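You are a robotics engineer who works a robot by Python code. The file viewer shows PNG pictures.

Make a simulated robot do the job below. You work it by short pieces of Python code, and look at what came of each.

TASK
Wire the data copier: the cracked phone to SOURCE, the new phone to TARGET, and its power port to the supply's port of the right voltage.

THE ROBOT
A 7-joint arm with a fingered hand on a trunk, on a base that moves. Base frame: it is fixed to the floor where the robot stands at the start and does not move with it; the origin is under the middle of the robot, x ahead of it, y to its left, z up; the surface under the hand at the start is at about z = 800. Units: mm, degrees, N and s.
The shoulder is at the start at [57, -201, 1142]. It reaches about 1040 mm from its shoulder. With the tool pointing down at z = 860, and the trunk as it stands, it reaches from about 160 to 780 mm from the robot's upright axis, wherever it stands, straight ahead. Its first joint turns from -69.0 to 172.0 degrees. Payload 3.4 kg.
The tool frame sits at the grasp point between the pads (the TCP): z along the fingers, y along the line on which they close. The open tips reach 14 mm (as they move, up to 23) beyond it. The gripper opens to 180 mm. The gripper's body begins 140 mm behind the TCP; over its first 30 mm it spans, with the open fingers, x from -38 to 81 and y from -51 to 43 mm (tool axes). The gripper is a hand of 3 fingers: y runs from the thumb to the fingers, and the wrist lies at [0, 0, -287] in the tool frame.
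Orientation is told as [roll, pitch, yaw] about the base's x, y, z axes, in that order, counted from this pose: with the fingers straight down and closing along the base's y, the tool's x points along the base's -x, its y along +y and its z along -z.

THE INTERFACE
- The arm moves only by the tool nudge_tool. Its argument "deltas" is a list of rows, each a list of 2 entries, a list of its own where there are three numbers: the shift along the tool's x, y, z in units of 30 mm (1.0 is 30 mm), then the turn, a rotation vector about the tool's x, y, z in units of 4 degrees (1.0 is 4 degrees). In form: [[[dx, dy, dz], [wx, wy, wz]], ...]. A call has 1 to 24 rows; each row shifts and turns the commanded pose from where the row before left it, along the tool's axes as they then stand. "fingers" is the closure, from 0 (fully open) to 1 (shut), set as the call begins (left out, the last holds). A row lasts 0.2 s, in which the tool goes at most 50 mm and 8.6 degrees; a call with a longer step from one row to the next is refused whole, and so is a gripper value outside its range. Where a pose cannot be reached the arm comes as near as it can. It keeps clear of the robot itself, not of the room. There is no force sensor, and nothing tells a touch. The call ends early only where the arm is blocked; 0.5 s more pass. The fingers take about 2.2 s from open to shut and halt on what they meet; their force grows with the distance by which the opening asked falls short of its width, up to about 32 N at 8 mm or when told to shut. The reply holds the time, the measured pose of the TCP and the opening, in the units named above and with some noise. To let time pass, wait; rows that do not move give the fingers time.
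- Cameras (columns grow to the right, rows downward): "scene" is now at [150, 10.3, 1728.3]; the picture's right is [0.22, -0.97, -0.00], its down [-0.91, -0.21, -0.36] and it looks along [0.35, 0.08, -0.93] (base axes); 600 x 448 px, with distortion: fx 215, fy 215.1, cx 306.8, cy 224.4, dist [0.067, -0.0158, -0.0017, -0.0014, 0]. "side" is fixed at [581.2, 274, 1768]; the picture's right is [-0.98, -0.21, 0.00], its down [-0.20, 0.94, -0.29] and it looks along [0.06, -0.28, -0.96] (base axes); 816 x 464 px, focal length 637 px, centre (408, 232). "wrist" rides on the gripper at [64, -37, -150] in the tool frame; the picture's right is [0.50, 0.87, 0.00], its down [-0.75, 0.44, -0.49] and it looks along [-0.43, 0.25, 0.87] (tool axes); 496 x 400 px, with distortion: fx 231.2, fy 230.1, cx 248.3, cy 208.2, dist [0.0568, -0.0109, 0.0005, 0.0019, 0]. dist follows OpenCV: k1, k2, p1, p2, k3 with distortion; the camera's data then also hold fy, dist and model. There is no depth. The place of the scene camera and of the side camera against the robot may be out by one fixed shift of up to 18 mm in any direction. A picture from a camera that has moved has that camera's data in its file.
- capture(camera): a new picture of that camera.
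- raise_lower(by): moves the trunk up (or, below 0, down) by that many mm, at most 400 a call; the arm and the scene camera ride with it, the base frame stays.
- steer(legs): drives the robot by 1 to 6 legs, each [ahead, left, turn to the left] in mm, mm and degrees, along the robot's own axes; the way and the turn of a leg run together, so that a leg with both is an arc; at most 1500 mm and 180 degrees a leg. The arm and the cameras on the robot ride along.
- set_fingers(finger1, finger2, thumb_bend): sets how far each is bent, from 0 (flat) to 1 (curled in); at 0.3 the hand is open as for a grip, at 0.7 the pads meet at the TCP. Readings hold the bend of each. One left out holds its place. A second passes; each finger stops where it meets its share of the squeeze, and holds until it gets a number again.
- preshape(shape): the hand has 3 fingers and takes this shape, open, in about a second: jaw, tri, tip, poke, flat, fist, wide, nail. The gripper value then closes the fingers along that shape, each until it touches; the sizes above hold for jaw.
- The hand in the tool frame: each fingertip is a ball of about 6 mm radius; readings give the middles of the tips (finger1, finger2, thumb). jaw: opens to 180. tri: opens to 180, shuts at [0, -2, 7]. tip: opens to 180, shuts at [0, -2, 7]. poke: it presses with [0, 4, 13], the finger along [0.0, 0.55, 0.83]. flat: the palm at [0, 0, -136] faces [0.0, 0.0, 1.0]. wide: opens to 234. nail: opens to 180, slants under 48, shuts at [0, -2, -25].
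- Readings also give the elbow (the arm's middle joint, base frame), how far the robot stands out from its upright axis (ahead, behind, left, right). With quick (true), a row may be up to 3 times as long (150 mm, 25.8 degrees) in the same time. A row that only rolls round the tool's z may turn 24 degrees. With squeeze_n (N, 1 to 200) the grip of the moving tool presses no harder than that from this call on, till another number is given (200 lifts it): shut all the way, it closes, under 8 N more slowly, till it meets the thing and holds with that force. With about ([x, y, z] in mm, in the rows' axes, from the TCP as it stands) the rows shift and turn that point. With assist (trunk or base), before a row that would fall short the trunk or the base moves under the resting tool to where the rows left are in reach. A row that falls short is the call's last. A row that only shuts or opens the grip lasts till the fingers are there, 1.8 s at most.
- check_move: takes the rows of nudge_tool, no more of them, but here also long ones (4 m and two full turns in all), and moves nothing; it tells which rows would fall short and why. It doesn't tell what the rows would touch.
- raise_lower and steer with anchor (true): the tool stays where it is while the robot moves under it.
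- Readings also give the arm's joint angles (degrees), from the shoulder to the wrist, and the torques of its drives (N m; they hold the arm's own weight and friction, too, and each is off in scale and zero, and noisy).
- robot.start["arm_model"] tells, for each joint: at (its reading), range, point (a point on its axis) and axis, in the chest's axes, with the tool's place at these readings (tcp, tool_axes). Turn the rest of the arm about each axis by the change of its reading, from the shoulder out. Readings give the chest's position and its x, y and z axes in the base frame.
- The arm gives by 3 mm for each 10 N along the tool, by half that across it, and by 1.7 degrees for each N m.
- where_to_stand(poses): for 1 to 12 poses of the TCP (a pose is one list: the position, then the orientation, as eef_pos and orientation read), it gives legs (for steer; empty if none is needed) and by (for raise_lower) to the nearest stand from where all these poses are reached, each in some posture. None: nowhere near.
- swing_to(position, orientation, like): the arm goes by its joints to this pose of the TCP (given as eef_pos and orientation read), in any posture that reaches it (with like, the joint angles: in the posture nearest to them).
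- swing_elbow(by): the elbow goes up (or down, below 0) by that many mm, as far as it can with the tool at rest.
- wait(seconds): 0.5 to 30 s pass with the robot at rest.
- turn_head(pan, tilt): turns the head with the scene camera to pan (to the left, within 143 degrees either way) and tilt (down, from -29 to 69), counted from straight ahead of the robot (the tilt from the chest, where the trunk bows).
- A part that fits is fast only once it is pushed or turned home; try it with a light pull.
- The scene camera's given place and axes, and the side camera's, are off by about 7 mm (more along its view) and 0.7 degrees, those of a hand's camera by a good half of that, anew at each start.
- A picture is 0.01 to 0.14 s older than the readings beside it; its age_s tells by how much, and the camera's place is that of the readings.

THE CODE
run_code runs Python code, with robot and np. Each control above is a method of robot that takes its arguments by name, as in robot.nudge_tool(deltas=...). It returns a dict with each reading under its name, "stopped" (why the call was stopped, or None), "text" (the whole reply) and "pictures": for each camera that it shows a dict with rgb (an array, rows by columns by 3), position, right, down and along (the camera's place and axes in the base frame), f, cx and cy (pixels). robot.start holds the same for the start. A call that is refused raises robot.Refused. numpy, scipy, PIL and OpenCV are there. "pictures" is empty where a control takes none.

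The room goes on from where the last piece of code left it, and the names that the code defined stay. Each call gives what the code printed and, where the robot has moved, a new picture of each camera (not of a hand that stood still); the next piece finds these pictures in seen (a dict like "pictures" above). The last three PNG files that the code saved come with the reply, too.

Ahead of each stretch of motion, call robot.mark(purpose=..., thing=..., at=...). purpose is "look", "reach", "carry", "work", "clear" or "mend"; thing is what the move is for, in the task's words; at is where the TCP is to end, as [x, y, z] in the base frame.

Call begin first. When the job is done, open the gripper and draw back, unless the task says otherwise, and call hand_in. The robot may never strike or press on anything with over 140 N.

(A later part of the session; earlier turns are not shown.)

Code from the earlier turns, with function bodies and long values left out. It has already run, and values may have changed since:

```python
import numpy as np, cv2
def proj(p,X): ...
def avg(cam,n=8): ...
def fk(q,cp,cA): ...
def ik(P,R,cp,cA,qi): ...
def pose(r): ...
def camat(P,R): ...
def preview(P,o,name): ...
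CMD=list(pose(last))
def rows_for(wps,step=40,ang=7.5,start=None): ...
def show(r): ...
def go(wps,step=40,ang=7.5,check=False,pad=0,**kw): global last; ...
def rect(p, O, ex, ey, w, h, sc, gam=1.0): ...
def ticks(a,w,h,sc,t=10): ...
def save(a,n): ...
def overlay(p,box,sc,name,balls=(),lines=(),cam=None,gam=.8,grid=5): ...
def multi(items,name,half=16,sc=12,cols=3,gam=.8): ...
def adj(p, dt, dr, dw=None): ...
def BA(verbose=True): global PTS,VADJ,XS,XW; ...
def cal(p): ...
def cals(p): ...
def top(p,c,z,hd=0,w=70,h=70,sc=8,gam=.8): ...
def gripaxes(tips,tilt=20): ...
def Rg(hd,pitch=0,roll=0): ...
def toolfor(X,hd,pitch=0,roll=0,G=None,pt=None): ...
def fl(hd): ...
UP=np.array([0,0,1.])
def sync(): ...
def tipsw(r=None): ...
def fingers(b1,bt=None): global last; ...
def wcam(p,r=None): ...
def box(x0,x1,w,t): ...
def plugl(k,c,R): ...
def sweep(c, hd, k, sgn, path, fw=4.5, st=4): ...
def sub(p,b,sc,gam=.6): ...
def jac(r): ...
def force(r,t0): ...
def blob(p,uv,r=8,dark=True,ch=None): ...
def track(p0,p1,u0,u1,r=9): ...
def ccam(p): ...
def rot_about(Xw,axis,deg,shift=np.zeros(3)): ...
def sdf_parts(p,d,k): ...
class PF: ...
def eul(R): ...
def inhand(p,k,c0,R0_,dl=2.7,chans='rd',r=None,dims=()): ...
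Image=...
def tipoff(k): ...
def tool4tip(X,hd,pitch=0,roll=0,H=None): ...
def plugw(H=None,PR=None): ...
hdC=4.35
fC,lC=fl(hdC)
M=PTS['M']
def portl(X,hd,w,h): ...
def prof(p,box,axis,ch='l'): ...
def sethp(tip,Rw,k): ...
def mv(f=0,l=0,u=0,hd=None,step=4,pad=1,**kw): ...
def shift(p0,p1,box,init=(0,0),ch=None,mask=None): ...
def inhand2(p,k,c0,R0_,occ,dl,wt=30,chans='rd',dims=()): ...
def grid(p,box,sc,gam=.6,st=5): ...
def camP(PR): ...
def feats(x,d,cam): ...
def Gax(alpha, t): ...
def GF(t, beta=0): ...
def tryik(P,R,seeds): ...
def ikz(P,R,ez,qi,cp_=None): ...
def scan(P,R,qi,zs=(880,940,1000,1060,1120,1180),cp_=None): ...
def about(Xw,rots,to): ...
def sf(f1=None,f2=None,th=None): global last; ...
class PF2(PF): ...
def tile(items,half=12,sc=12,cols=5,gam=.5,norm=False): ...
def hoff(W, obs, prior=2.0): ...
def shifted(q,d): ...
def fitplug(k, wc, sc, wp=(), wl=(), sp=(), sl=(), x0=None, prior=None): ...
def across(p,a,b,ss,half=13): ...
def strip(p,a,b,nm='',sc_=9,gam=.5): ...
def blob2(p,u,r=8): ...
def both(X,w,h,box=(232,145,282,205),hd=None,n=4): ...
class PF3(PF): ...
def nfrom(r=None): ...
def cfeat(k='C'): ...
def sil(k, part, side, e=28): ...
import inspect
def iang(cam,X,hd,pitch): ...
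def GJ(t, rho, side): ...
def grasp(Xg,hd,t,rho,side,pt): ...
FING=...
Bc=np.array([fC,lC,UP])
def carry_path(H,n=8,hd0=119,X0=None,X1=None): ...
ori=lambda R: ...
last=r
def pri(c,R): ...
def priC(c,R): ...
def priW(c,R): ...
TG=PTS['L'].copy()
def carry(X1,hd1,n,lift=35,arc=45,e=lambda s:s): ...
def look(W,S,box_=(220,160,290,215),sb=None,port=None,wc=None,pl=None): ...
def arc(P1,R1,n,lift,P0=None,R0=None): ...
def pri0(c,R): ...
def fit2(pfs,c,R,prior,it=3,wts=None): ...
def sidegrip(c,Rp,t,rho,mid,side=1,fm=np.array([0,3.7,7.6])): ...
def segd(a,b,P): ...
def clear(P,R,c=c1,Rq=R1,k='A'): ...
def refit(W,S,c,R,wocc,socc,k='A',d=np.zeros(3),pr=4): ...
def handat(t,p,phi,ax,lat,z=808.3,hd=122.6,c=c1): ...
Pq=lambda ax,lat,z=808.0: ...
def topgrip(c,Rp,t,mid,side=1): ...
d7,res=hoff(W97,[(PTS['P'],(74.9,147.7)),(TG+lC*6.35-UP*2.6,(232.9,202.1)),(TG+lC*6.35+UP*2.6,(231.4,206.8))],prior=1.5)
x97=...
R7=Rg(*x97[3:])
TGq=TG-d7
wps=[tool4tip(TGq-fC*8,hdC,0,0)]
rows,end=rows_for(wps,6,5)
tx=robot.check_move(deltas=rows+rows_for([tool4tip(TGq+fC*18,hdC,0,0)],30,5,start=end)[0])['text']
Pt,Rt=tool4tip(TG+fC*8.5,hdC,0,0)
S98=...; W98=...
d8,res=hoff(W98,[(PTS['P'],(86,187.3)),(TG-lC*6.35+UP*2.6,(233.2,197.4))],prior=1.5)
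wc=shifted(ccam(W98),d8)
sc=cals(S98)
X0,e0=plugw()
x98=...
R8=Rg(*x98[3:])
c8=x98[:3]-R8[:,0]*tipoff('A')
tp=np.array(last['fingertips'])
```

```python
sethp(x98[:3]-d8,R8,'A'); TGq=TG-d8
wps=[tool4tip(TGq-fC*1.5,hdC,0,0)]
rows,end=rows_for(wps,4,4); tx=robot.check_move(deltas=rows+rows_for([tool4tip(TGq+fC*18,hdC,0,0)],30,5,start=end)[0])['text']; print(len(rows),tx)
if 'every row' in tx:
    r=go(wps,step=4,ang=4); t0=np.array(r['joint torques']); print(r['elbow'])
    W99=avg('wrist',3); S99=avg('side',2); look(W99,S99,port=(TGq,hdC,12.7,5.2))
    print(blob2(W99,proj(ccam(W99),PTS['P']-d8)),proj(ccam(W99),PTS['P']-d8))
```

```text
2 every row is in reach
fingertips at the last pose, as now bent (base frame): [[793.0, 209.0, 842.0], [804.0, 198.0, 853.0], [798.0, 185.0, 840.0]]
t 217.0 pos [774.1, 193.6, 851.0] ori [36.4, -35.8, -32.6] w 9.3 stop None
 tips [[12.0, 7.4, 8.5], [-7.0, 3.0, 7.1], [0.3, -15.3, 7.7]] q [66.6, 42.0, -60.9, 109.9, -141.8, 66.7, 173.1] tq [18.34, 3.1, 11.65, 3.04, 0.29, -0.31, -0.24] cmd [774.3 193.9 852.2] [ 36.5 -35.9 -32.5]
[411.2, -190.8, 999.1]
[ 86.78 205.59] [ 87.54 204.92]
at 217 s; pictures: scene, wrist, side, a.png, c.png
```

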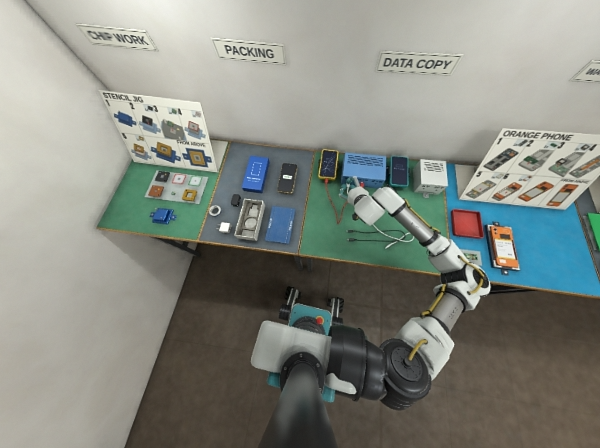

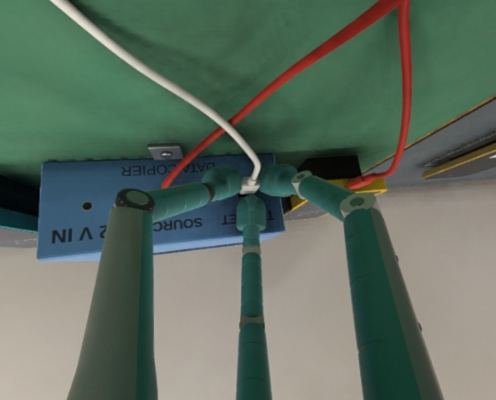

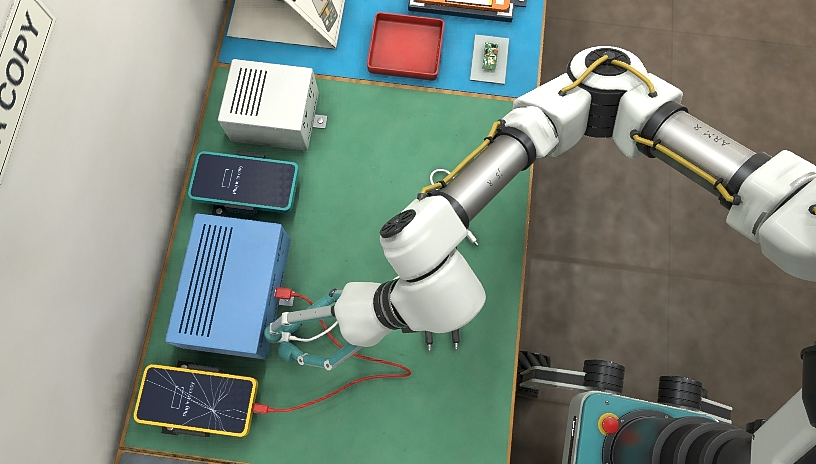

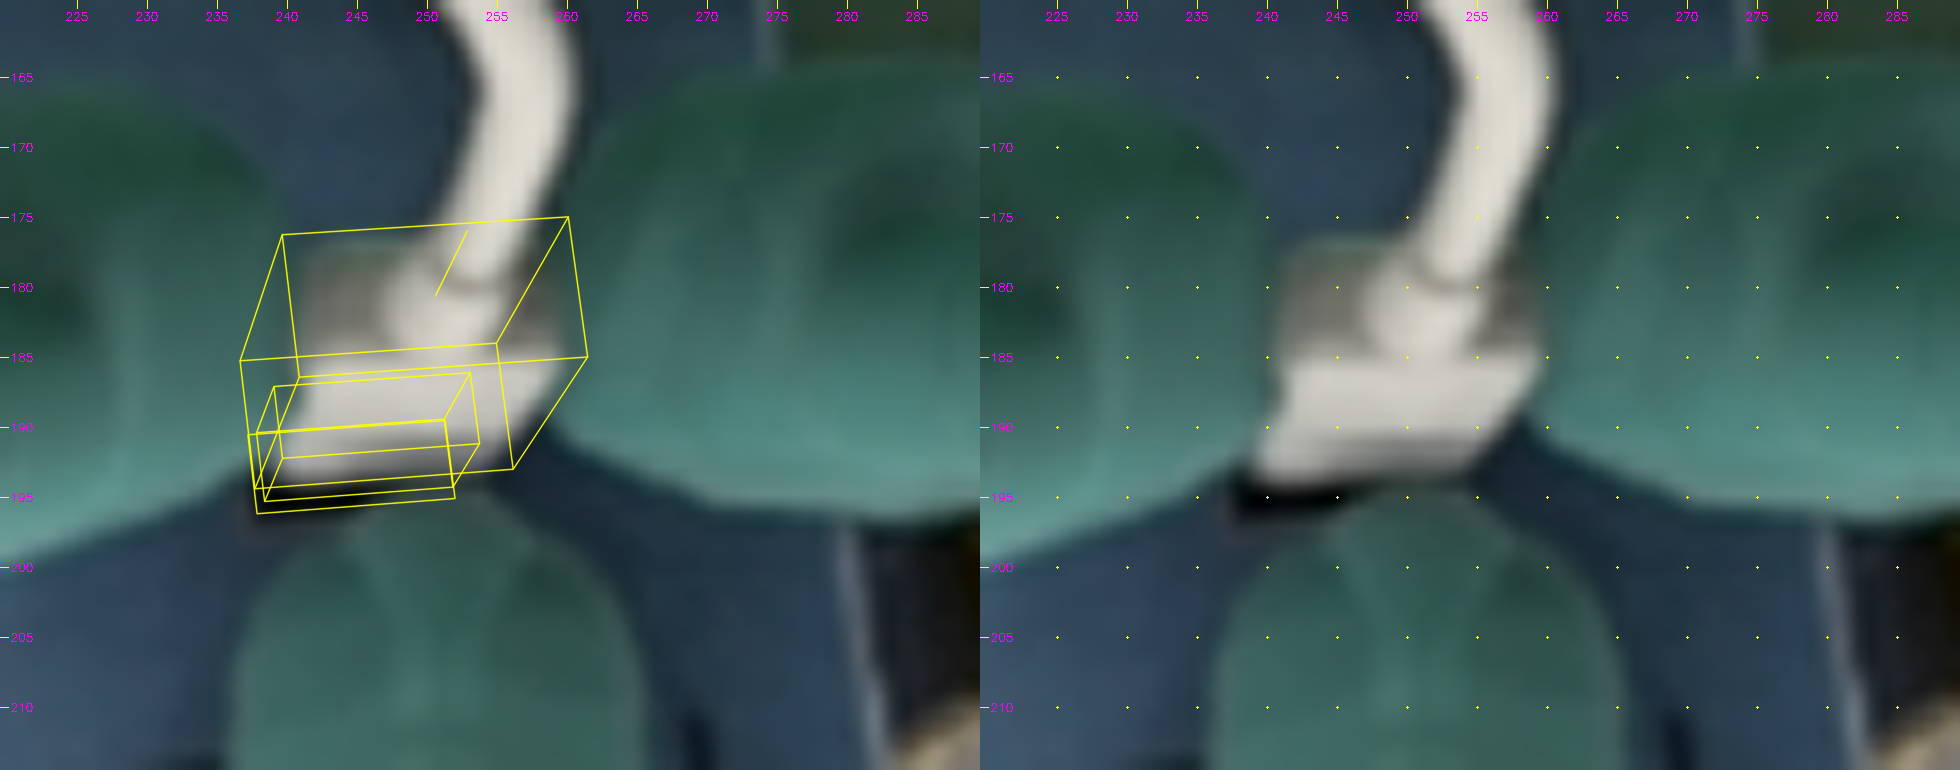

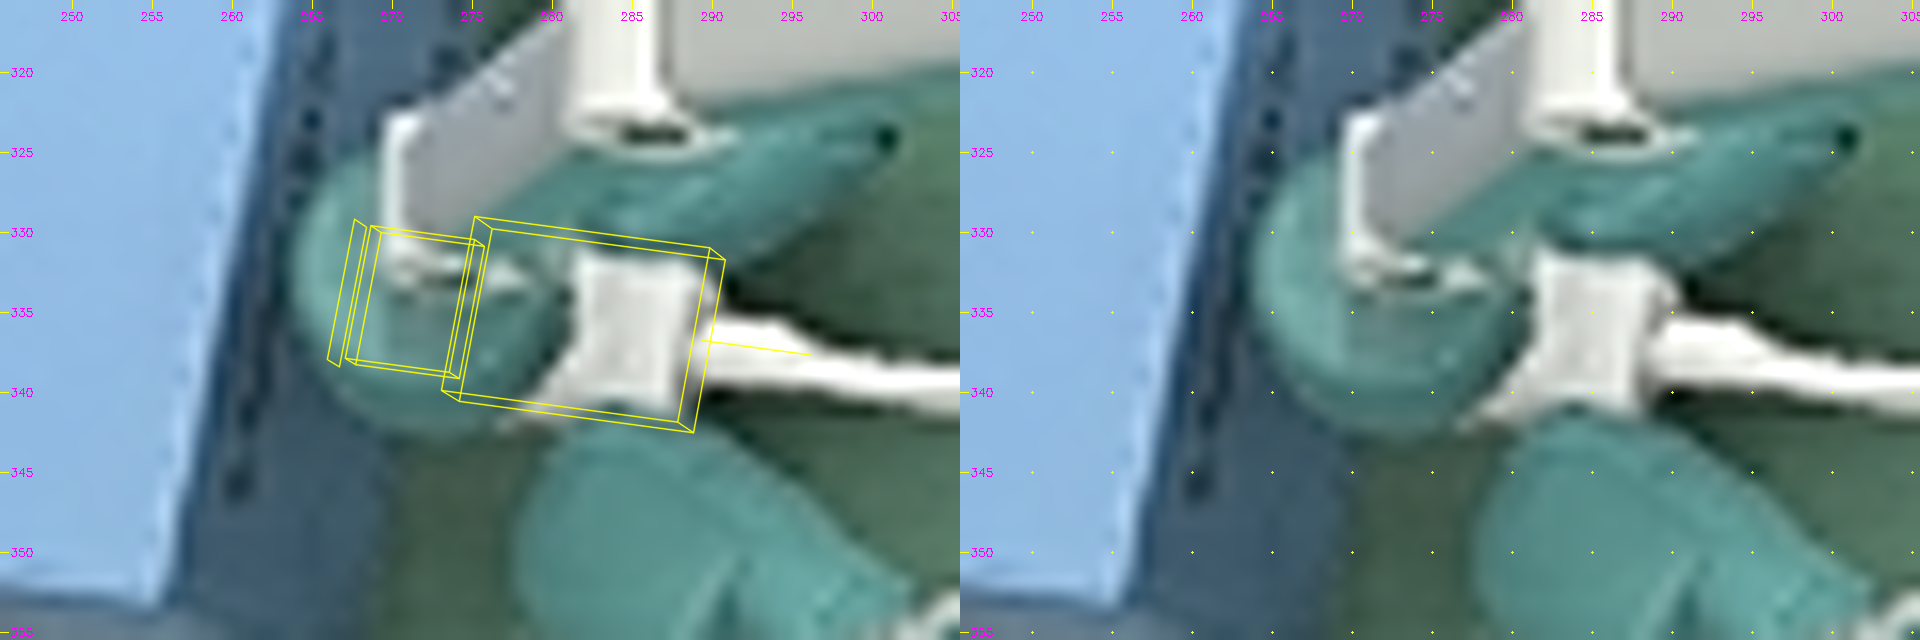

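```python
TGq=TGq-lC*.7+UP*1.0
r=go([(*tool4tip(TGq-fC*1.2,hdC),2),(*tool4tip(TGq+fC*3.5,hdC),1.6)],pad=1); print(force(r,t0))
W100=avg('wrist',2); S100=avg('side',2); look(W100,S100,port=(TGq,hdC,12.7,5.2))
```

```text
t 218.1 pos [778.9, 194.2, 853.1] ori [36.5, -35.8, -32.6] w 9.3 stop None
 tips [[13.2, 6.0, 8.6], [-7.0, 3.0, 7.1], [0.4, -14.1, 6.7]] q [61.5, 40.0, -54.0, 109.5, -142.9, 69.0, 168.4] tq [18.9, 2.65, 11.72, 2.25, -0.21, -0.6, -0.3] cmd [779.3 193.6 853.2] [ 36.5 -35.9 -32.5]
(array([-3.4, -1. ,  1.1]), array([ 0.3, -0.3, -0.1,  0.1, -0. ,  0. , -0.1]))
at 218 s; pictures: scene, wrist, side, a.png, c.png
```

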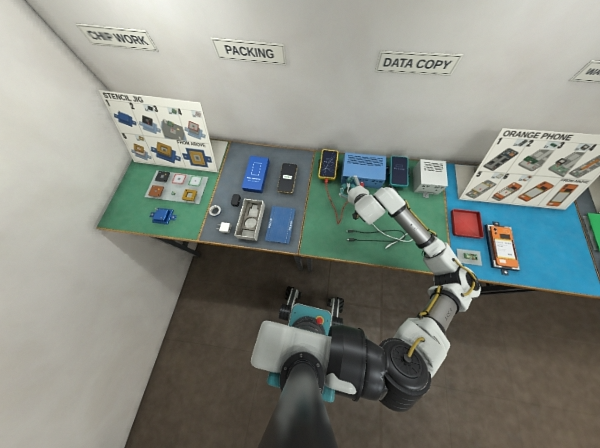

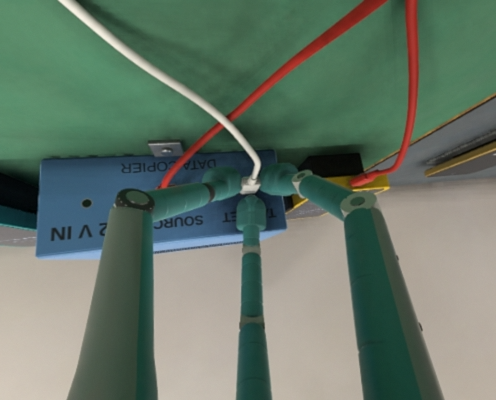

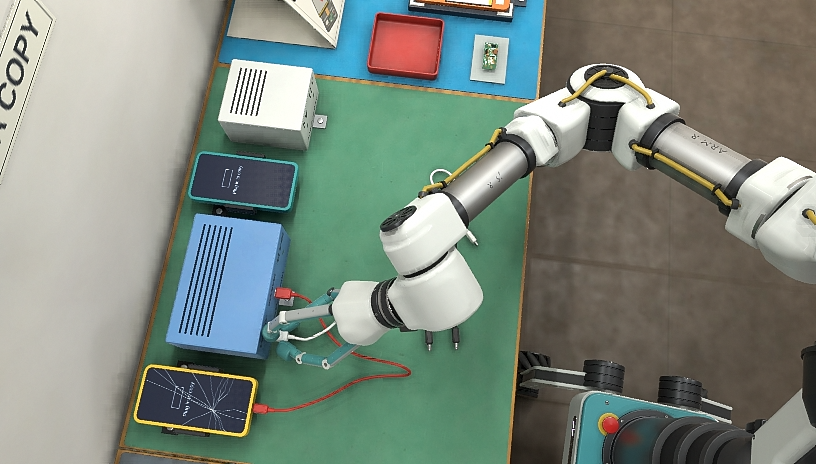

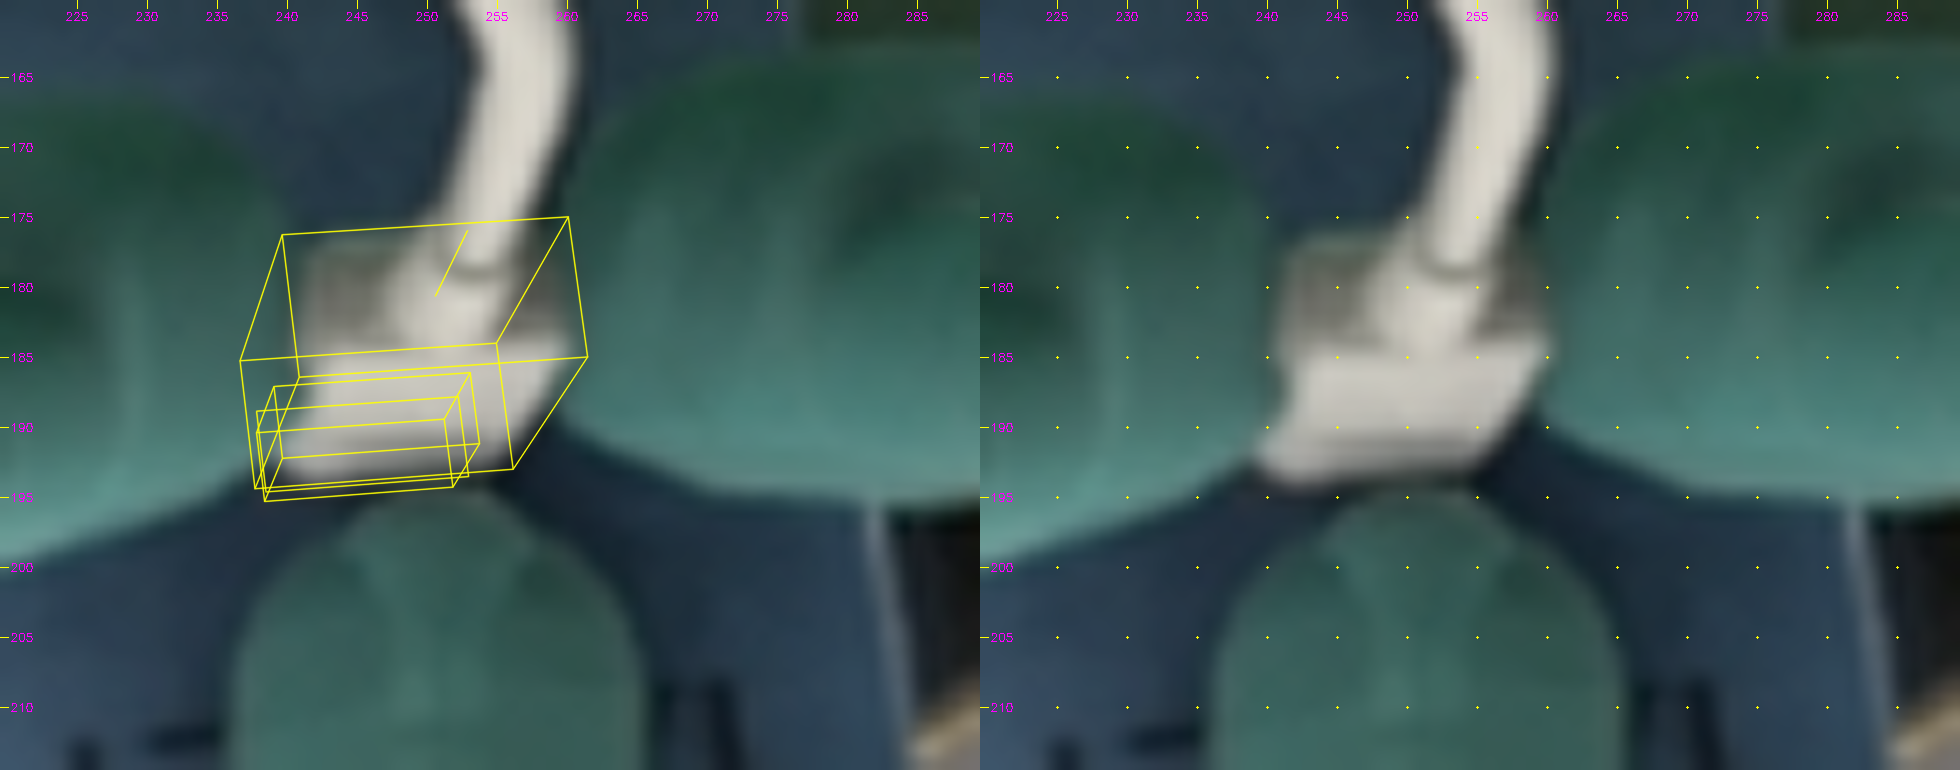

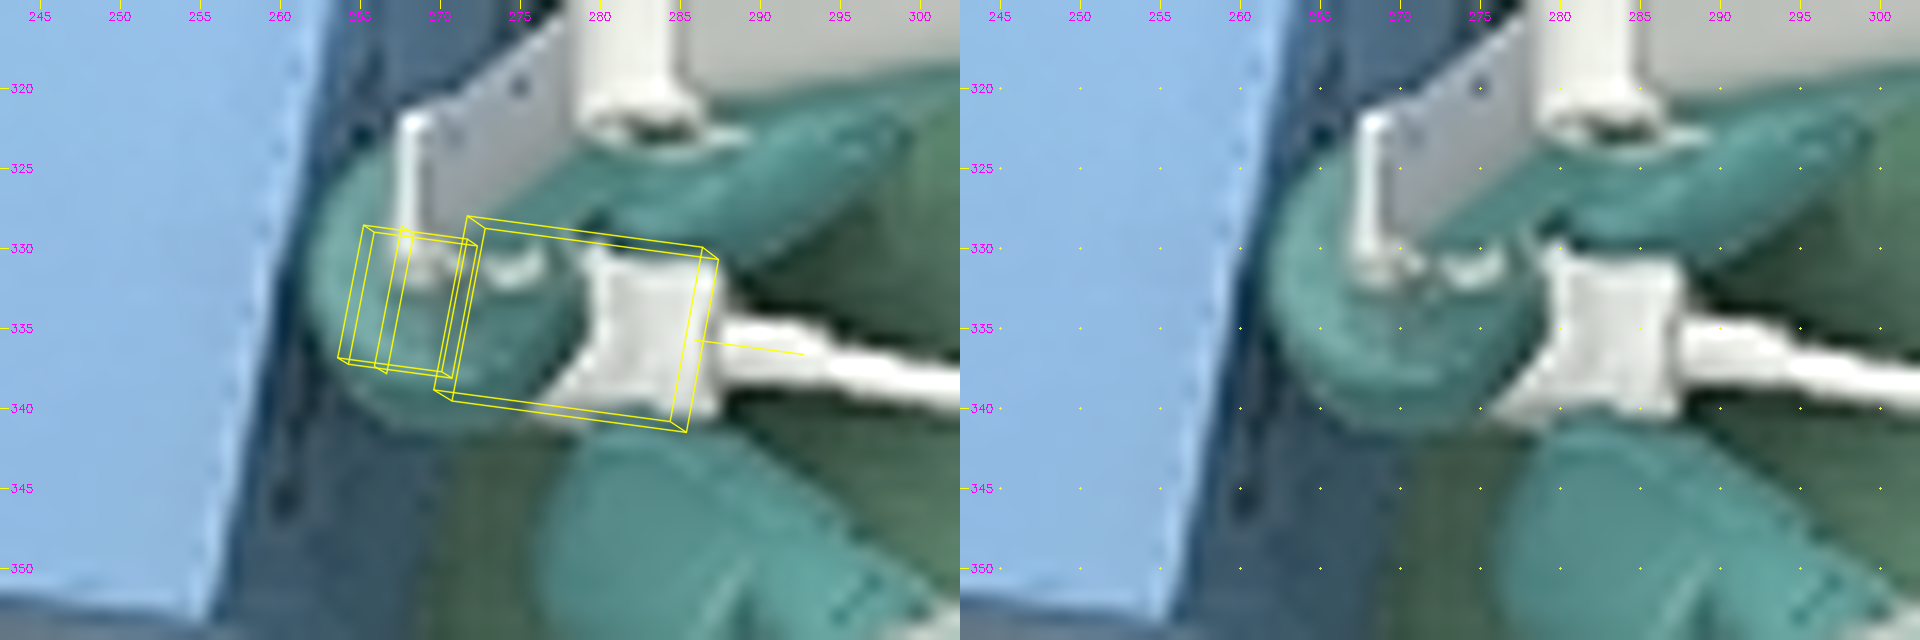

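```python
r=go([(*tool4tip(TGq+fC*7.5-lC*.3,hdC),2)],pad=1); print(force(r,t0))
W101=avg('wrist',2); S101=avg('side',2)
save(np.hstack([grid(w,(228,168,270,204),15,.8) for w in(W99,W100,W101)]),'a.png'); save(np.hstack([grid(s,(262,320,304,352),15,.8) for s in(S99,S100,S101)]),'c.png')
```

```text
t 219.0 pos [780.3, 194.2, 852.4] ori [36.3, -35.8, -32.6] w 9.3 stop None
 tips [[13.6, 6.3, 8.5], [-7.0, 3.0, 7.1], [0.4, -14.1, 6.7]] q [58.2, 38.2, -49.4, 109.0, -143.9, 70.6, 165.2] tq [19.59, 2.33, 12.29, 2.15, -0.75, -1.24, -0.31] cmd [783.3 193.6 853.2] [ 36.5 -35.9 -32.5]
(array([-6.8, -2.3,  0.8]), array([-0.2, -0.1, -0.4,  0.3, -0.1,  0. , -0.1]))
at 219 s; pictures: scene, wrist, side, a.png, c.png
```

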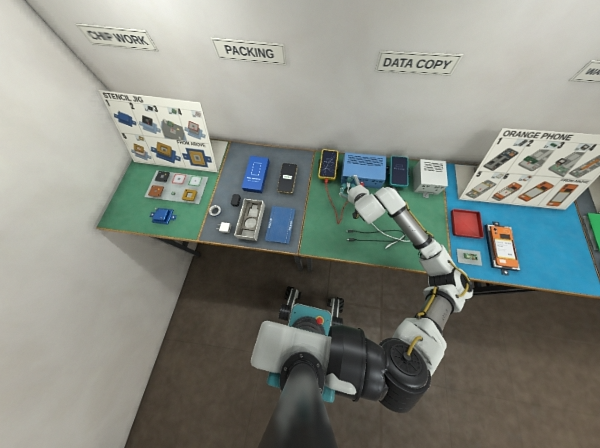

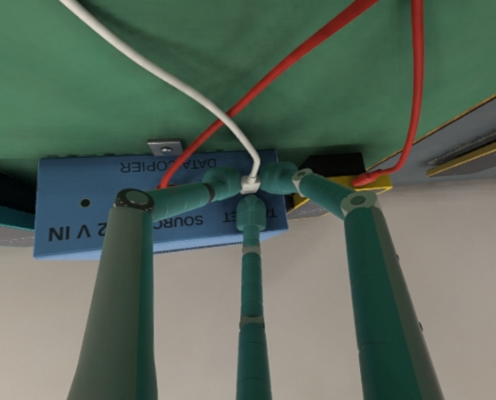

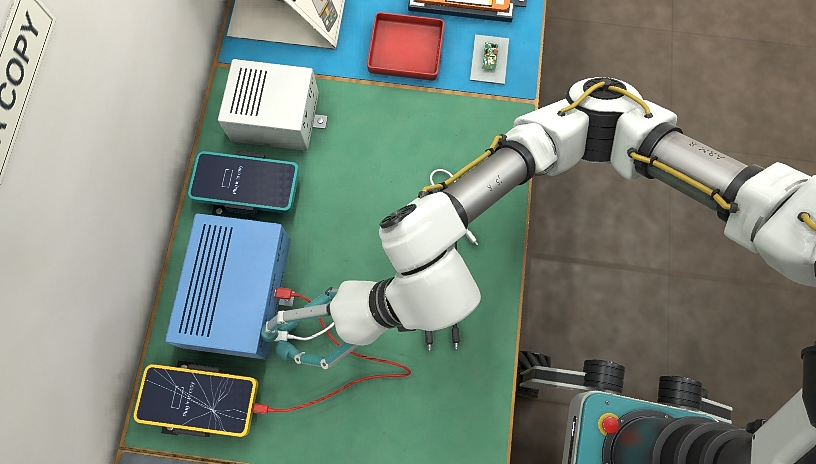

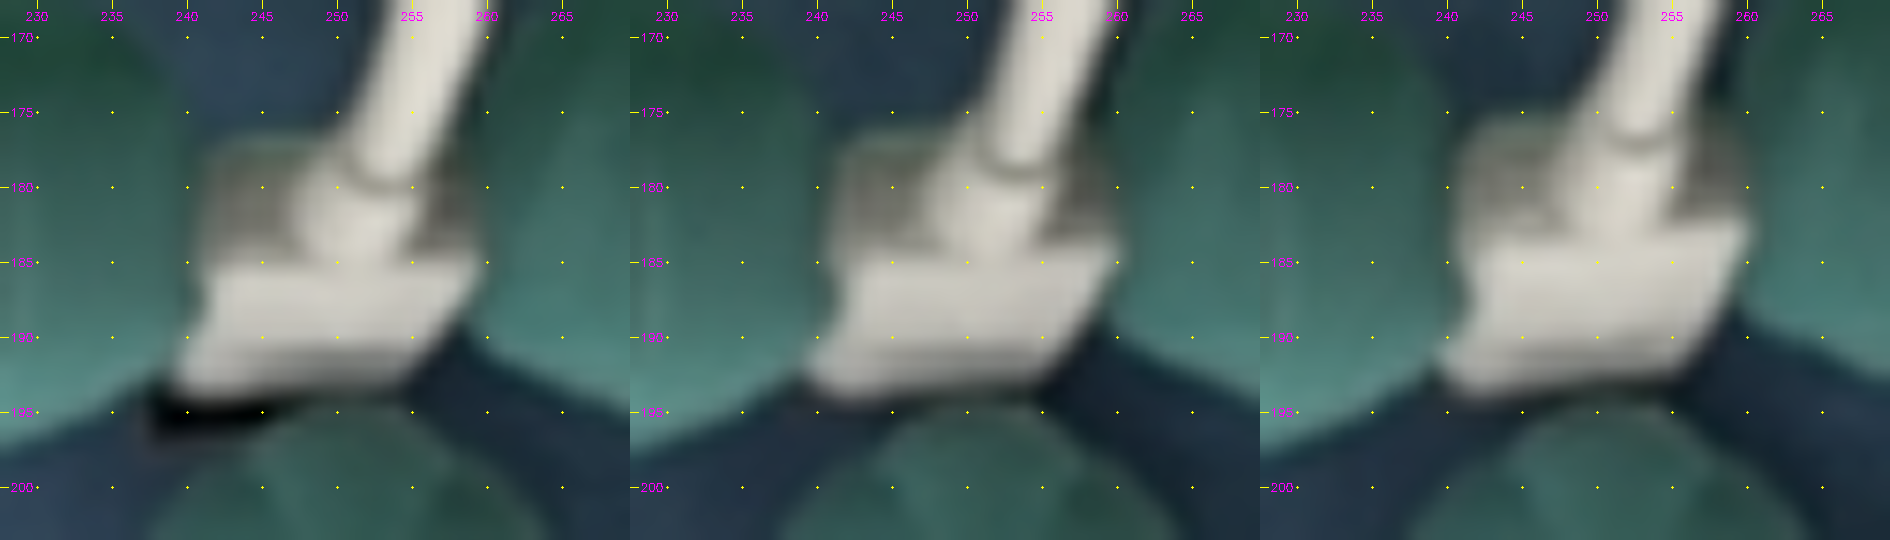

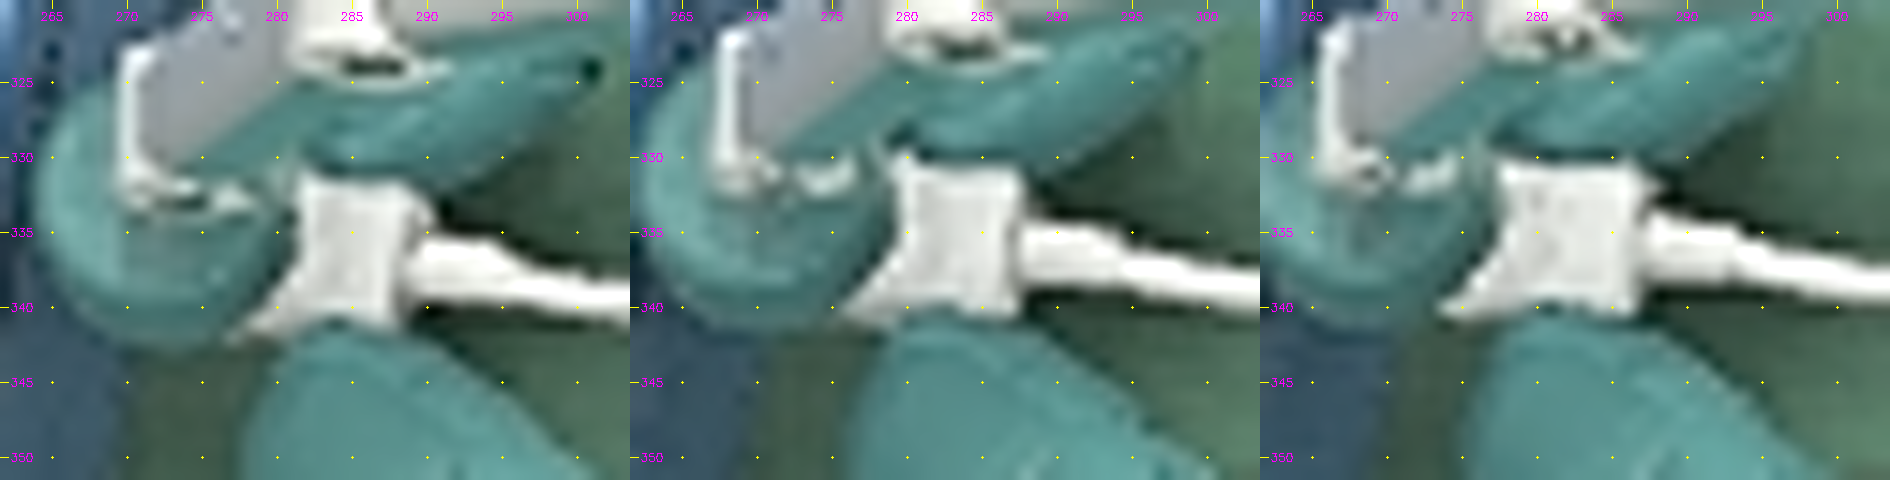

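```python
def hpose(r): return pose(r)
uP=blob2(W101,proj(ccam(W101),PTS['P']-d8)); print(uP)
# hand pose from the 12 V port and the copier's face corners, relative to the earlier picture
save(np.hstack([grid(W101,(228,168,270,204),22,.5),grid(W101,(228,168,270,204),22,1.3)]),'a.png')
S101b=avg('side',5)
sb=(262,283,304,352); overlay(S101b,sb,14,'c.png',[],plugl('A',M-fC*11.8,Rg(hdC,0,0))+plugl('A',TG-fC*19.25,Rg(hdC,0,0)),cam=cals(S101b)); save(np.hstack([np.array(Image.open('c.png')),grid(S101b,sb,14,1.5)]),'c.png')
```

```text
[ 84.91 202.58]
at 219 s; pictures: a.png, c.png
```

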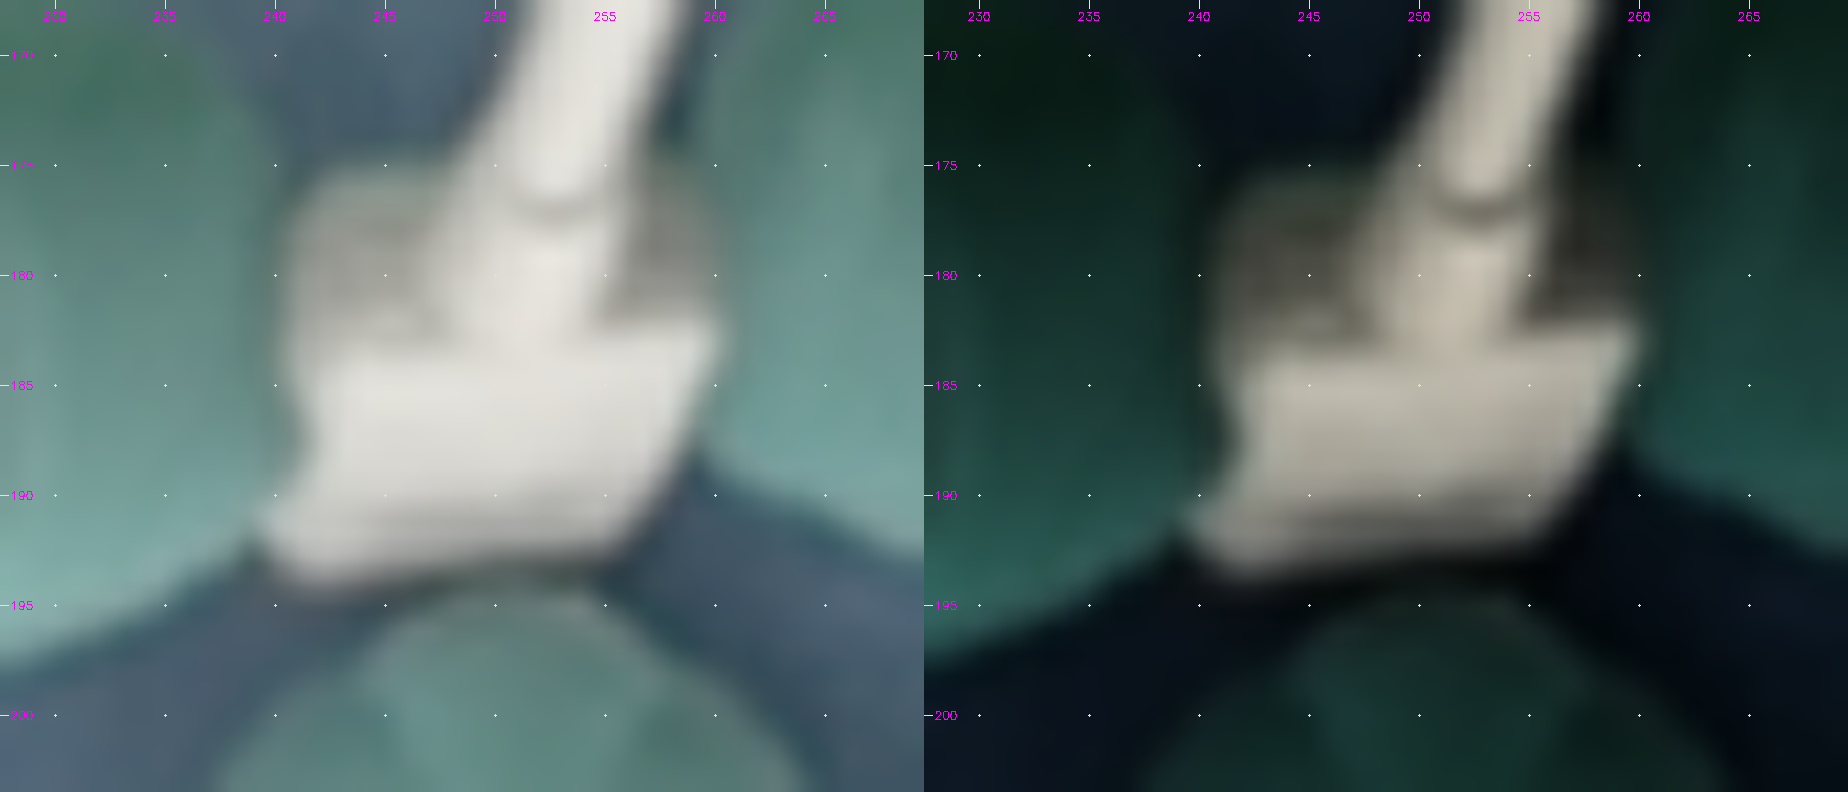

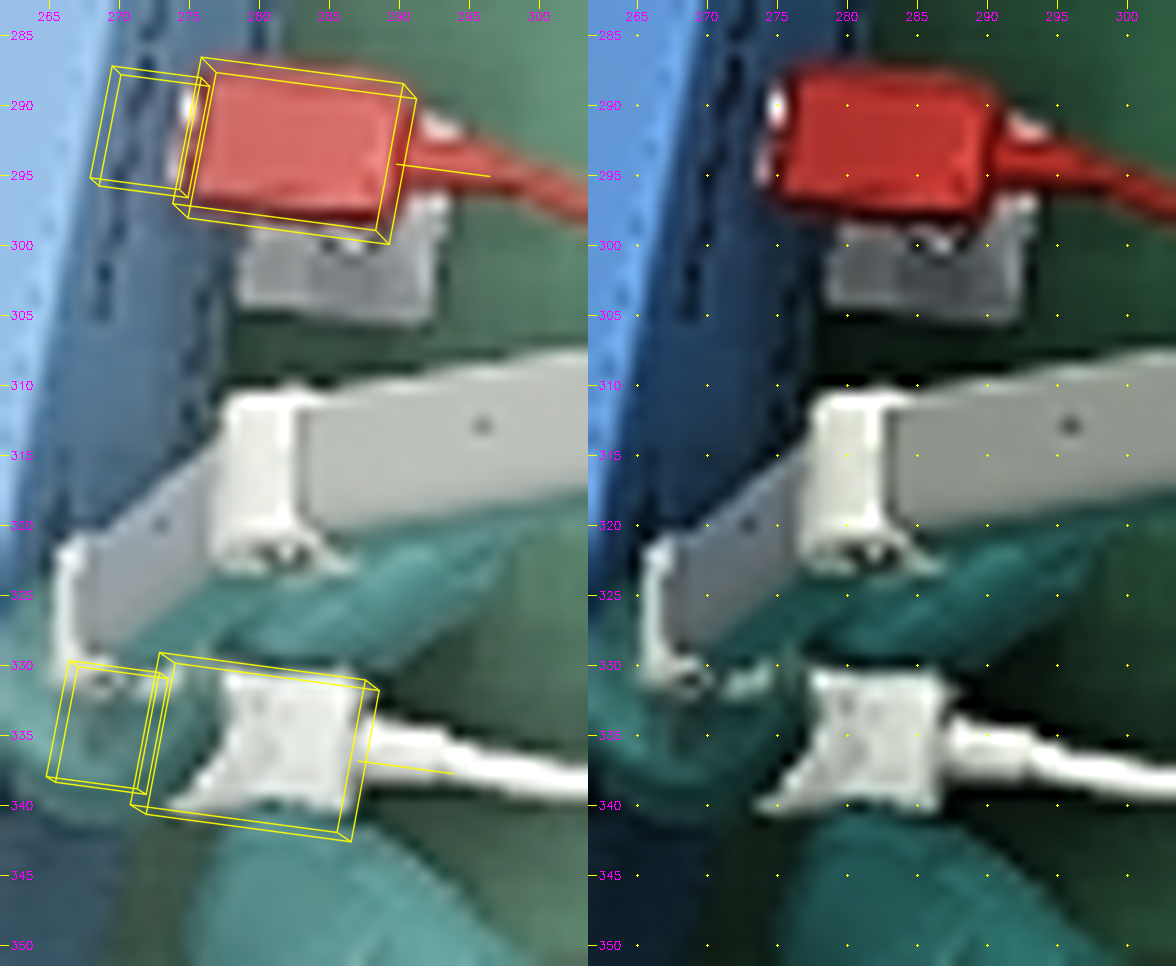

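```python
X=plugw()[0]
r=go([(*tool4tip(X+fC*1.5,hdC-6,-3.5,3),2)],ang=2.7,pad=1); print(force(r,t0))
W102=avg('wrist',2); S102=avg('side',2)
save(np.hstack([grid(w,(228,168,270,204),15,.8) for w in(W100,W101,W102)]),'a.png'); save(np.hstack([grid(s,(262,320,304,352),15,.8) for s in(S100,S101,S102)]),'c.png')
```

```text
t 220.1 pos [780.8, 194.9, 855.0] ori [36.6, -30.9, -38.7] w 9.2 stop None
 tips [[14.4, 5.4, 8.5], [-7.0, 3.0, 7.1], [0.3, -14.9, 8.0]] q [57.7, 34.7, -46.5, 107.6, -144.7, 76.5, 169.9] tq [19.65, 1.73, 11.58, 2.53, -0.62, -1.31, -0.21] cmd [785.4 195.9 854.8] [ 36.8 -31.3 -38.8]
(array([-6.3, -2.6,  1.1]), array([ 0.2, -0.5, -0.7,  0.4, -0.1,  0. ,  0. ]))
at 220 s; pictures: scene, wrist, side, a.png, c.png
```

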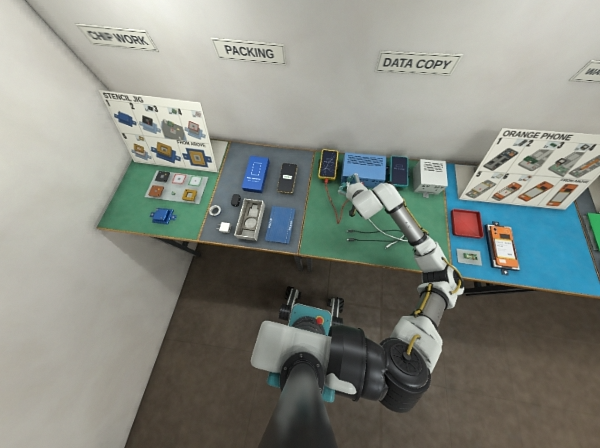

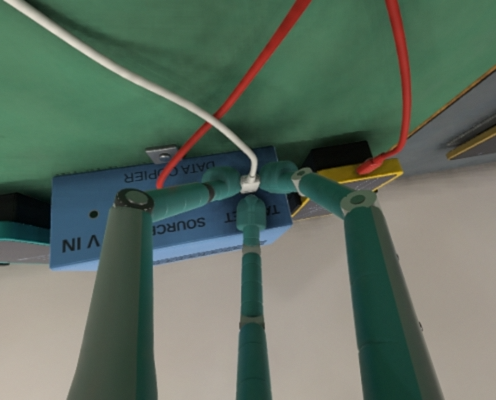

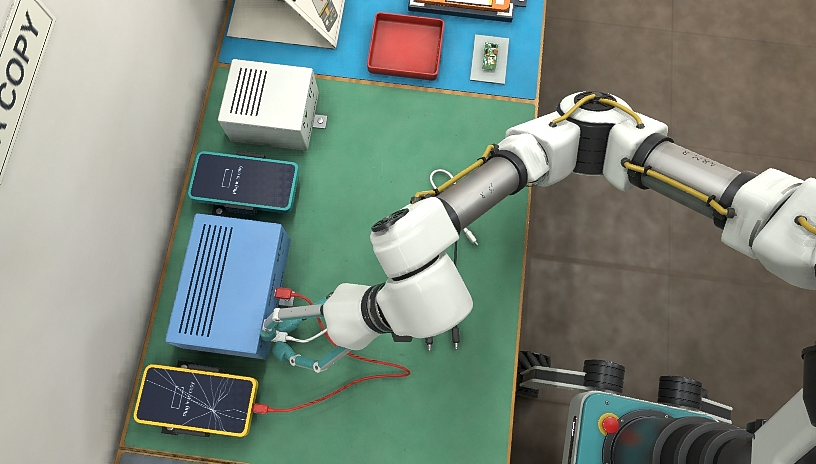

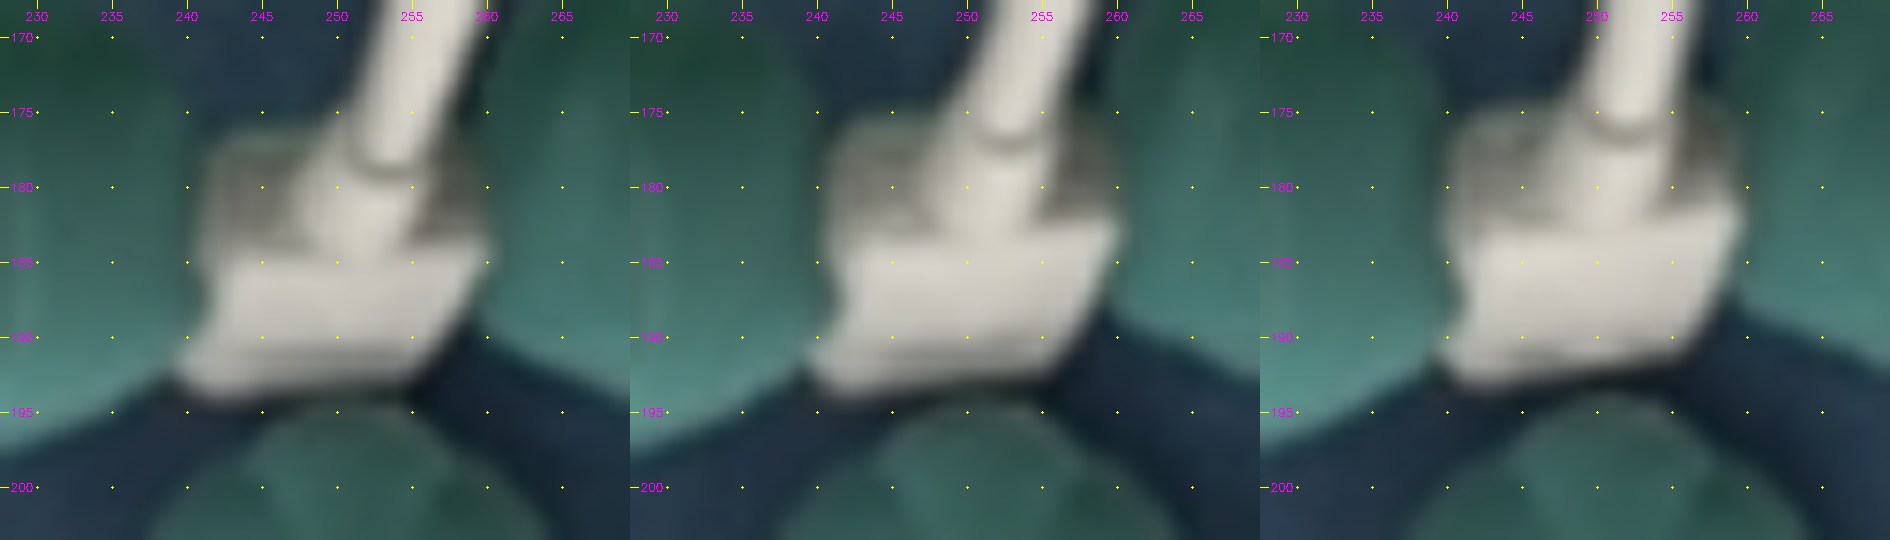

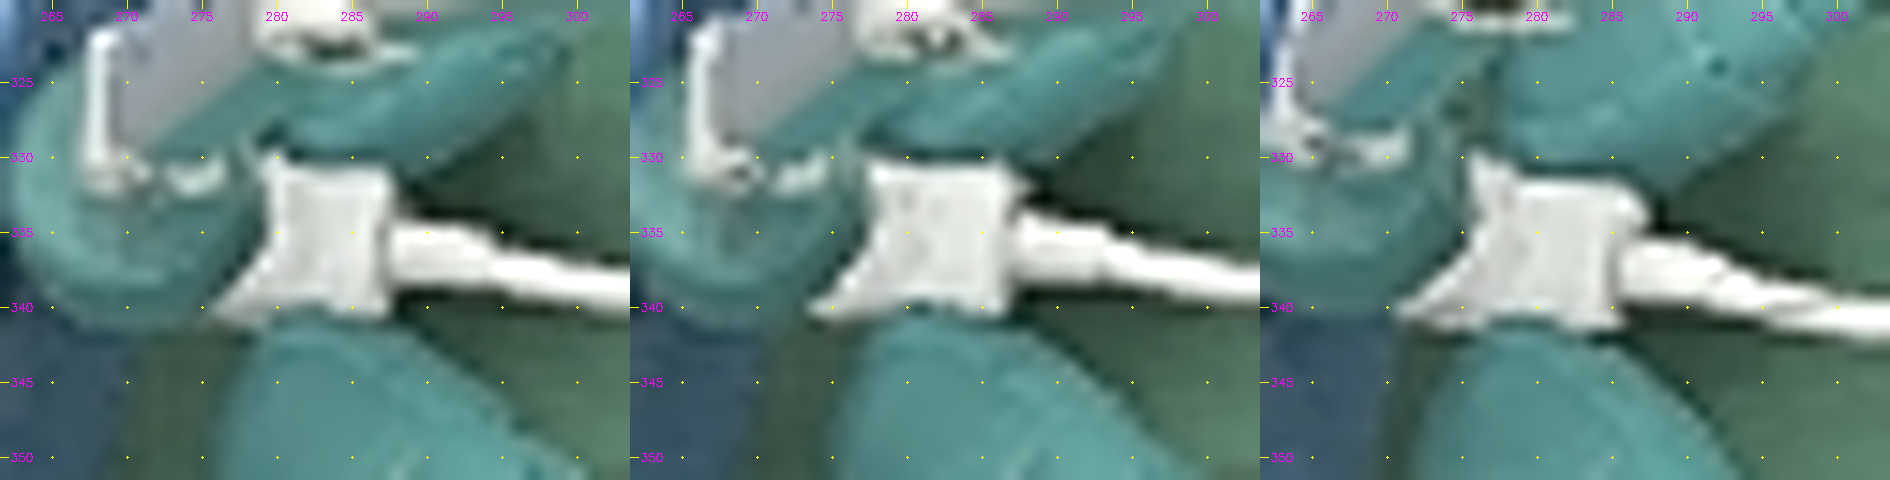

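```python
X,e=plugw()
r=go([(*tool4tip(X+fC*4,e[0]-1,e[1]-.5,e[2]+1),2)],ang=2.7,pad=1); print(force(r,t0))
W103=avg('wrist',2); S103=avg('side',2)
save(np.hstack([grid(w,(228,168,270,204),15,.8) for w in(W101,W102,W103)]),'a.png'); save(np.hstack([grid(s,(262,320,304,352),15,.8) for s in(S101,S102,S103)]),'c.png')
```

```text
t 221.6 pos [789.1, 197.5, 856.2] ori [37.2, -30.2, -40.0] w 9.9 stop None
 tips [[13.8, 3.3, 9.0], [-4.3, 0.4, 7.4], [-0.6, -18.2, 8.0]] q [57.7, 34.0, -46.1, 106.5, -144.9, 76.3, 170.3] tq [19.16, 2.96, 10.7, 2.66, -0.42, -0.66, -0.23] cmd [789.5 196.5 855. ] [ 37.4 -30.3 -40.2]
(array([-3.8, -0.8,  1.2]), array([ 0.6, -0.2, -1.2,  0.6, -0.2,  0. ,  0. ]))
at 222 s; pictures: scene, wrist, side, a.png, c.png
```

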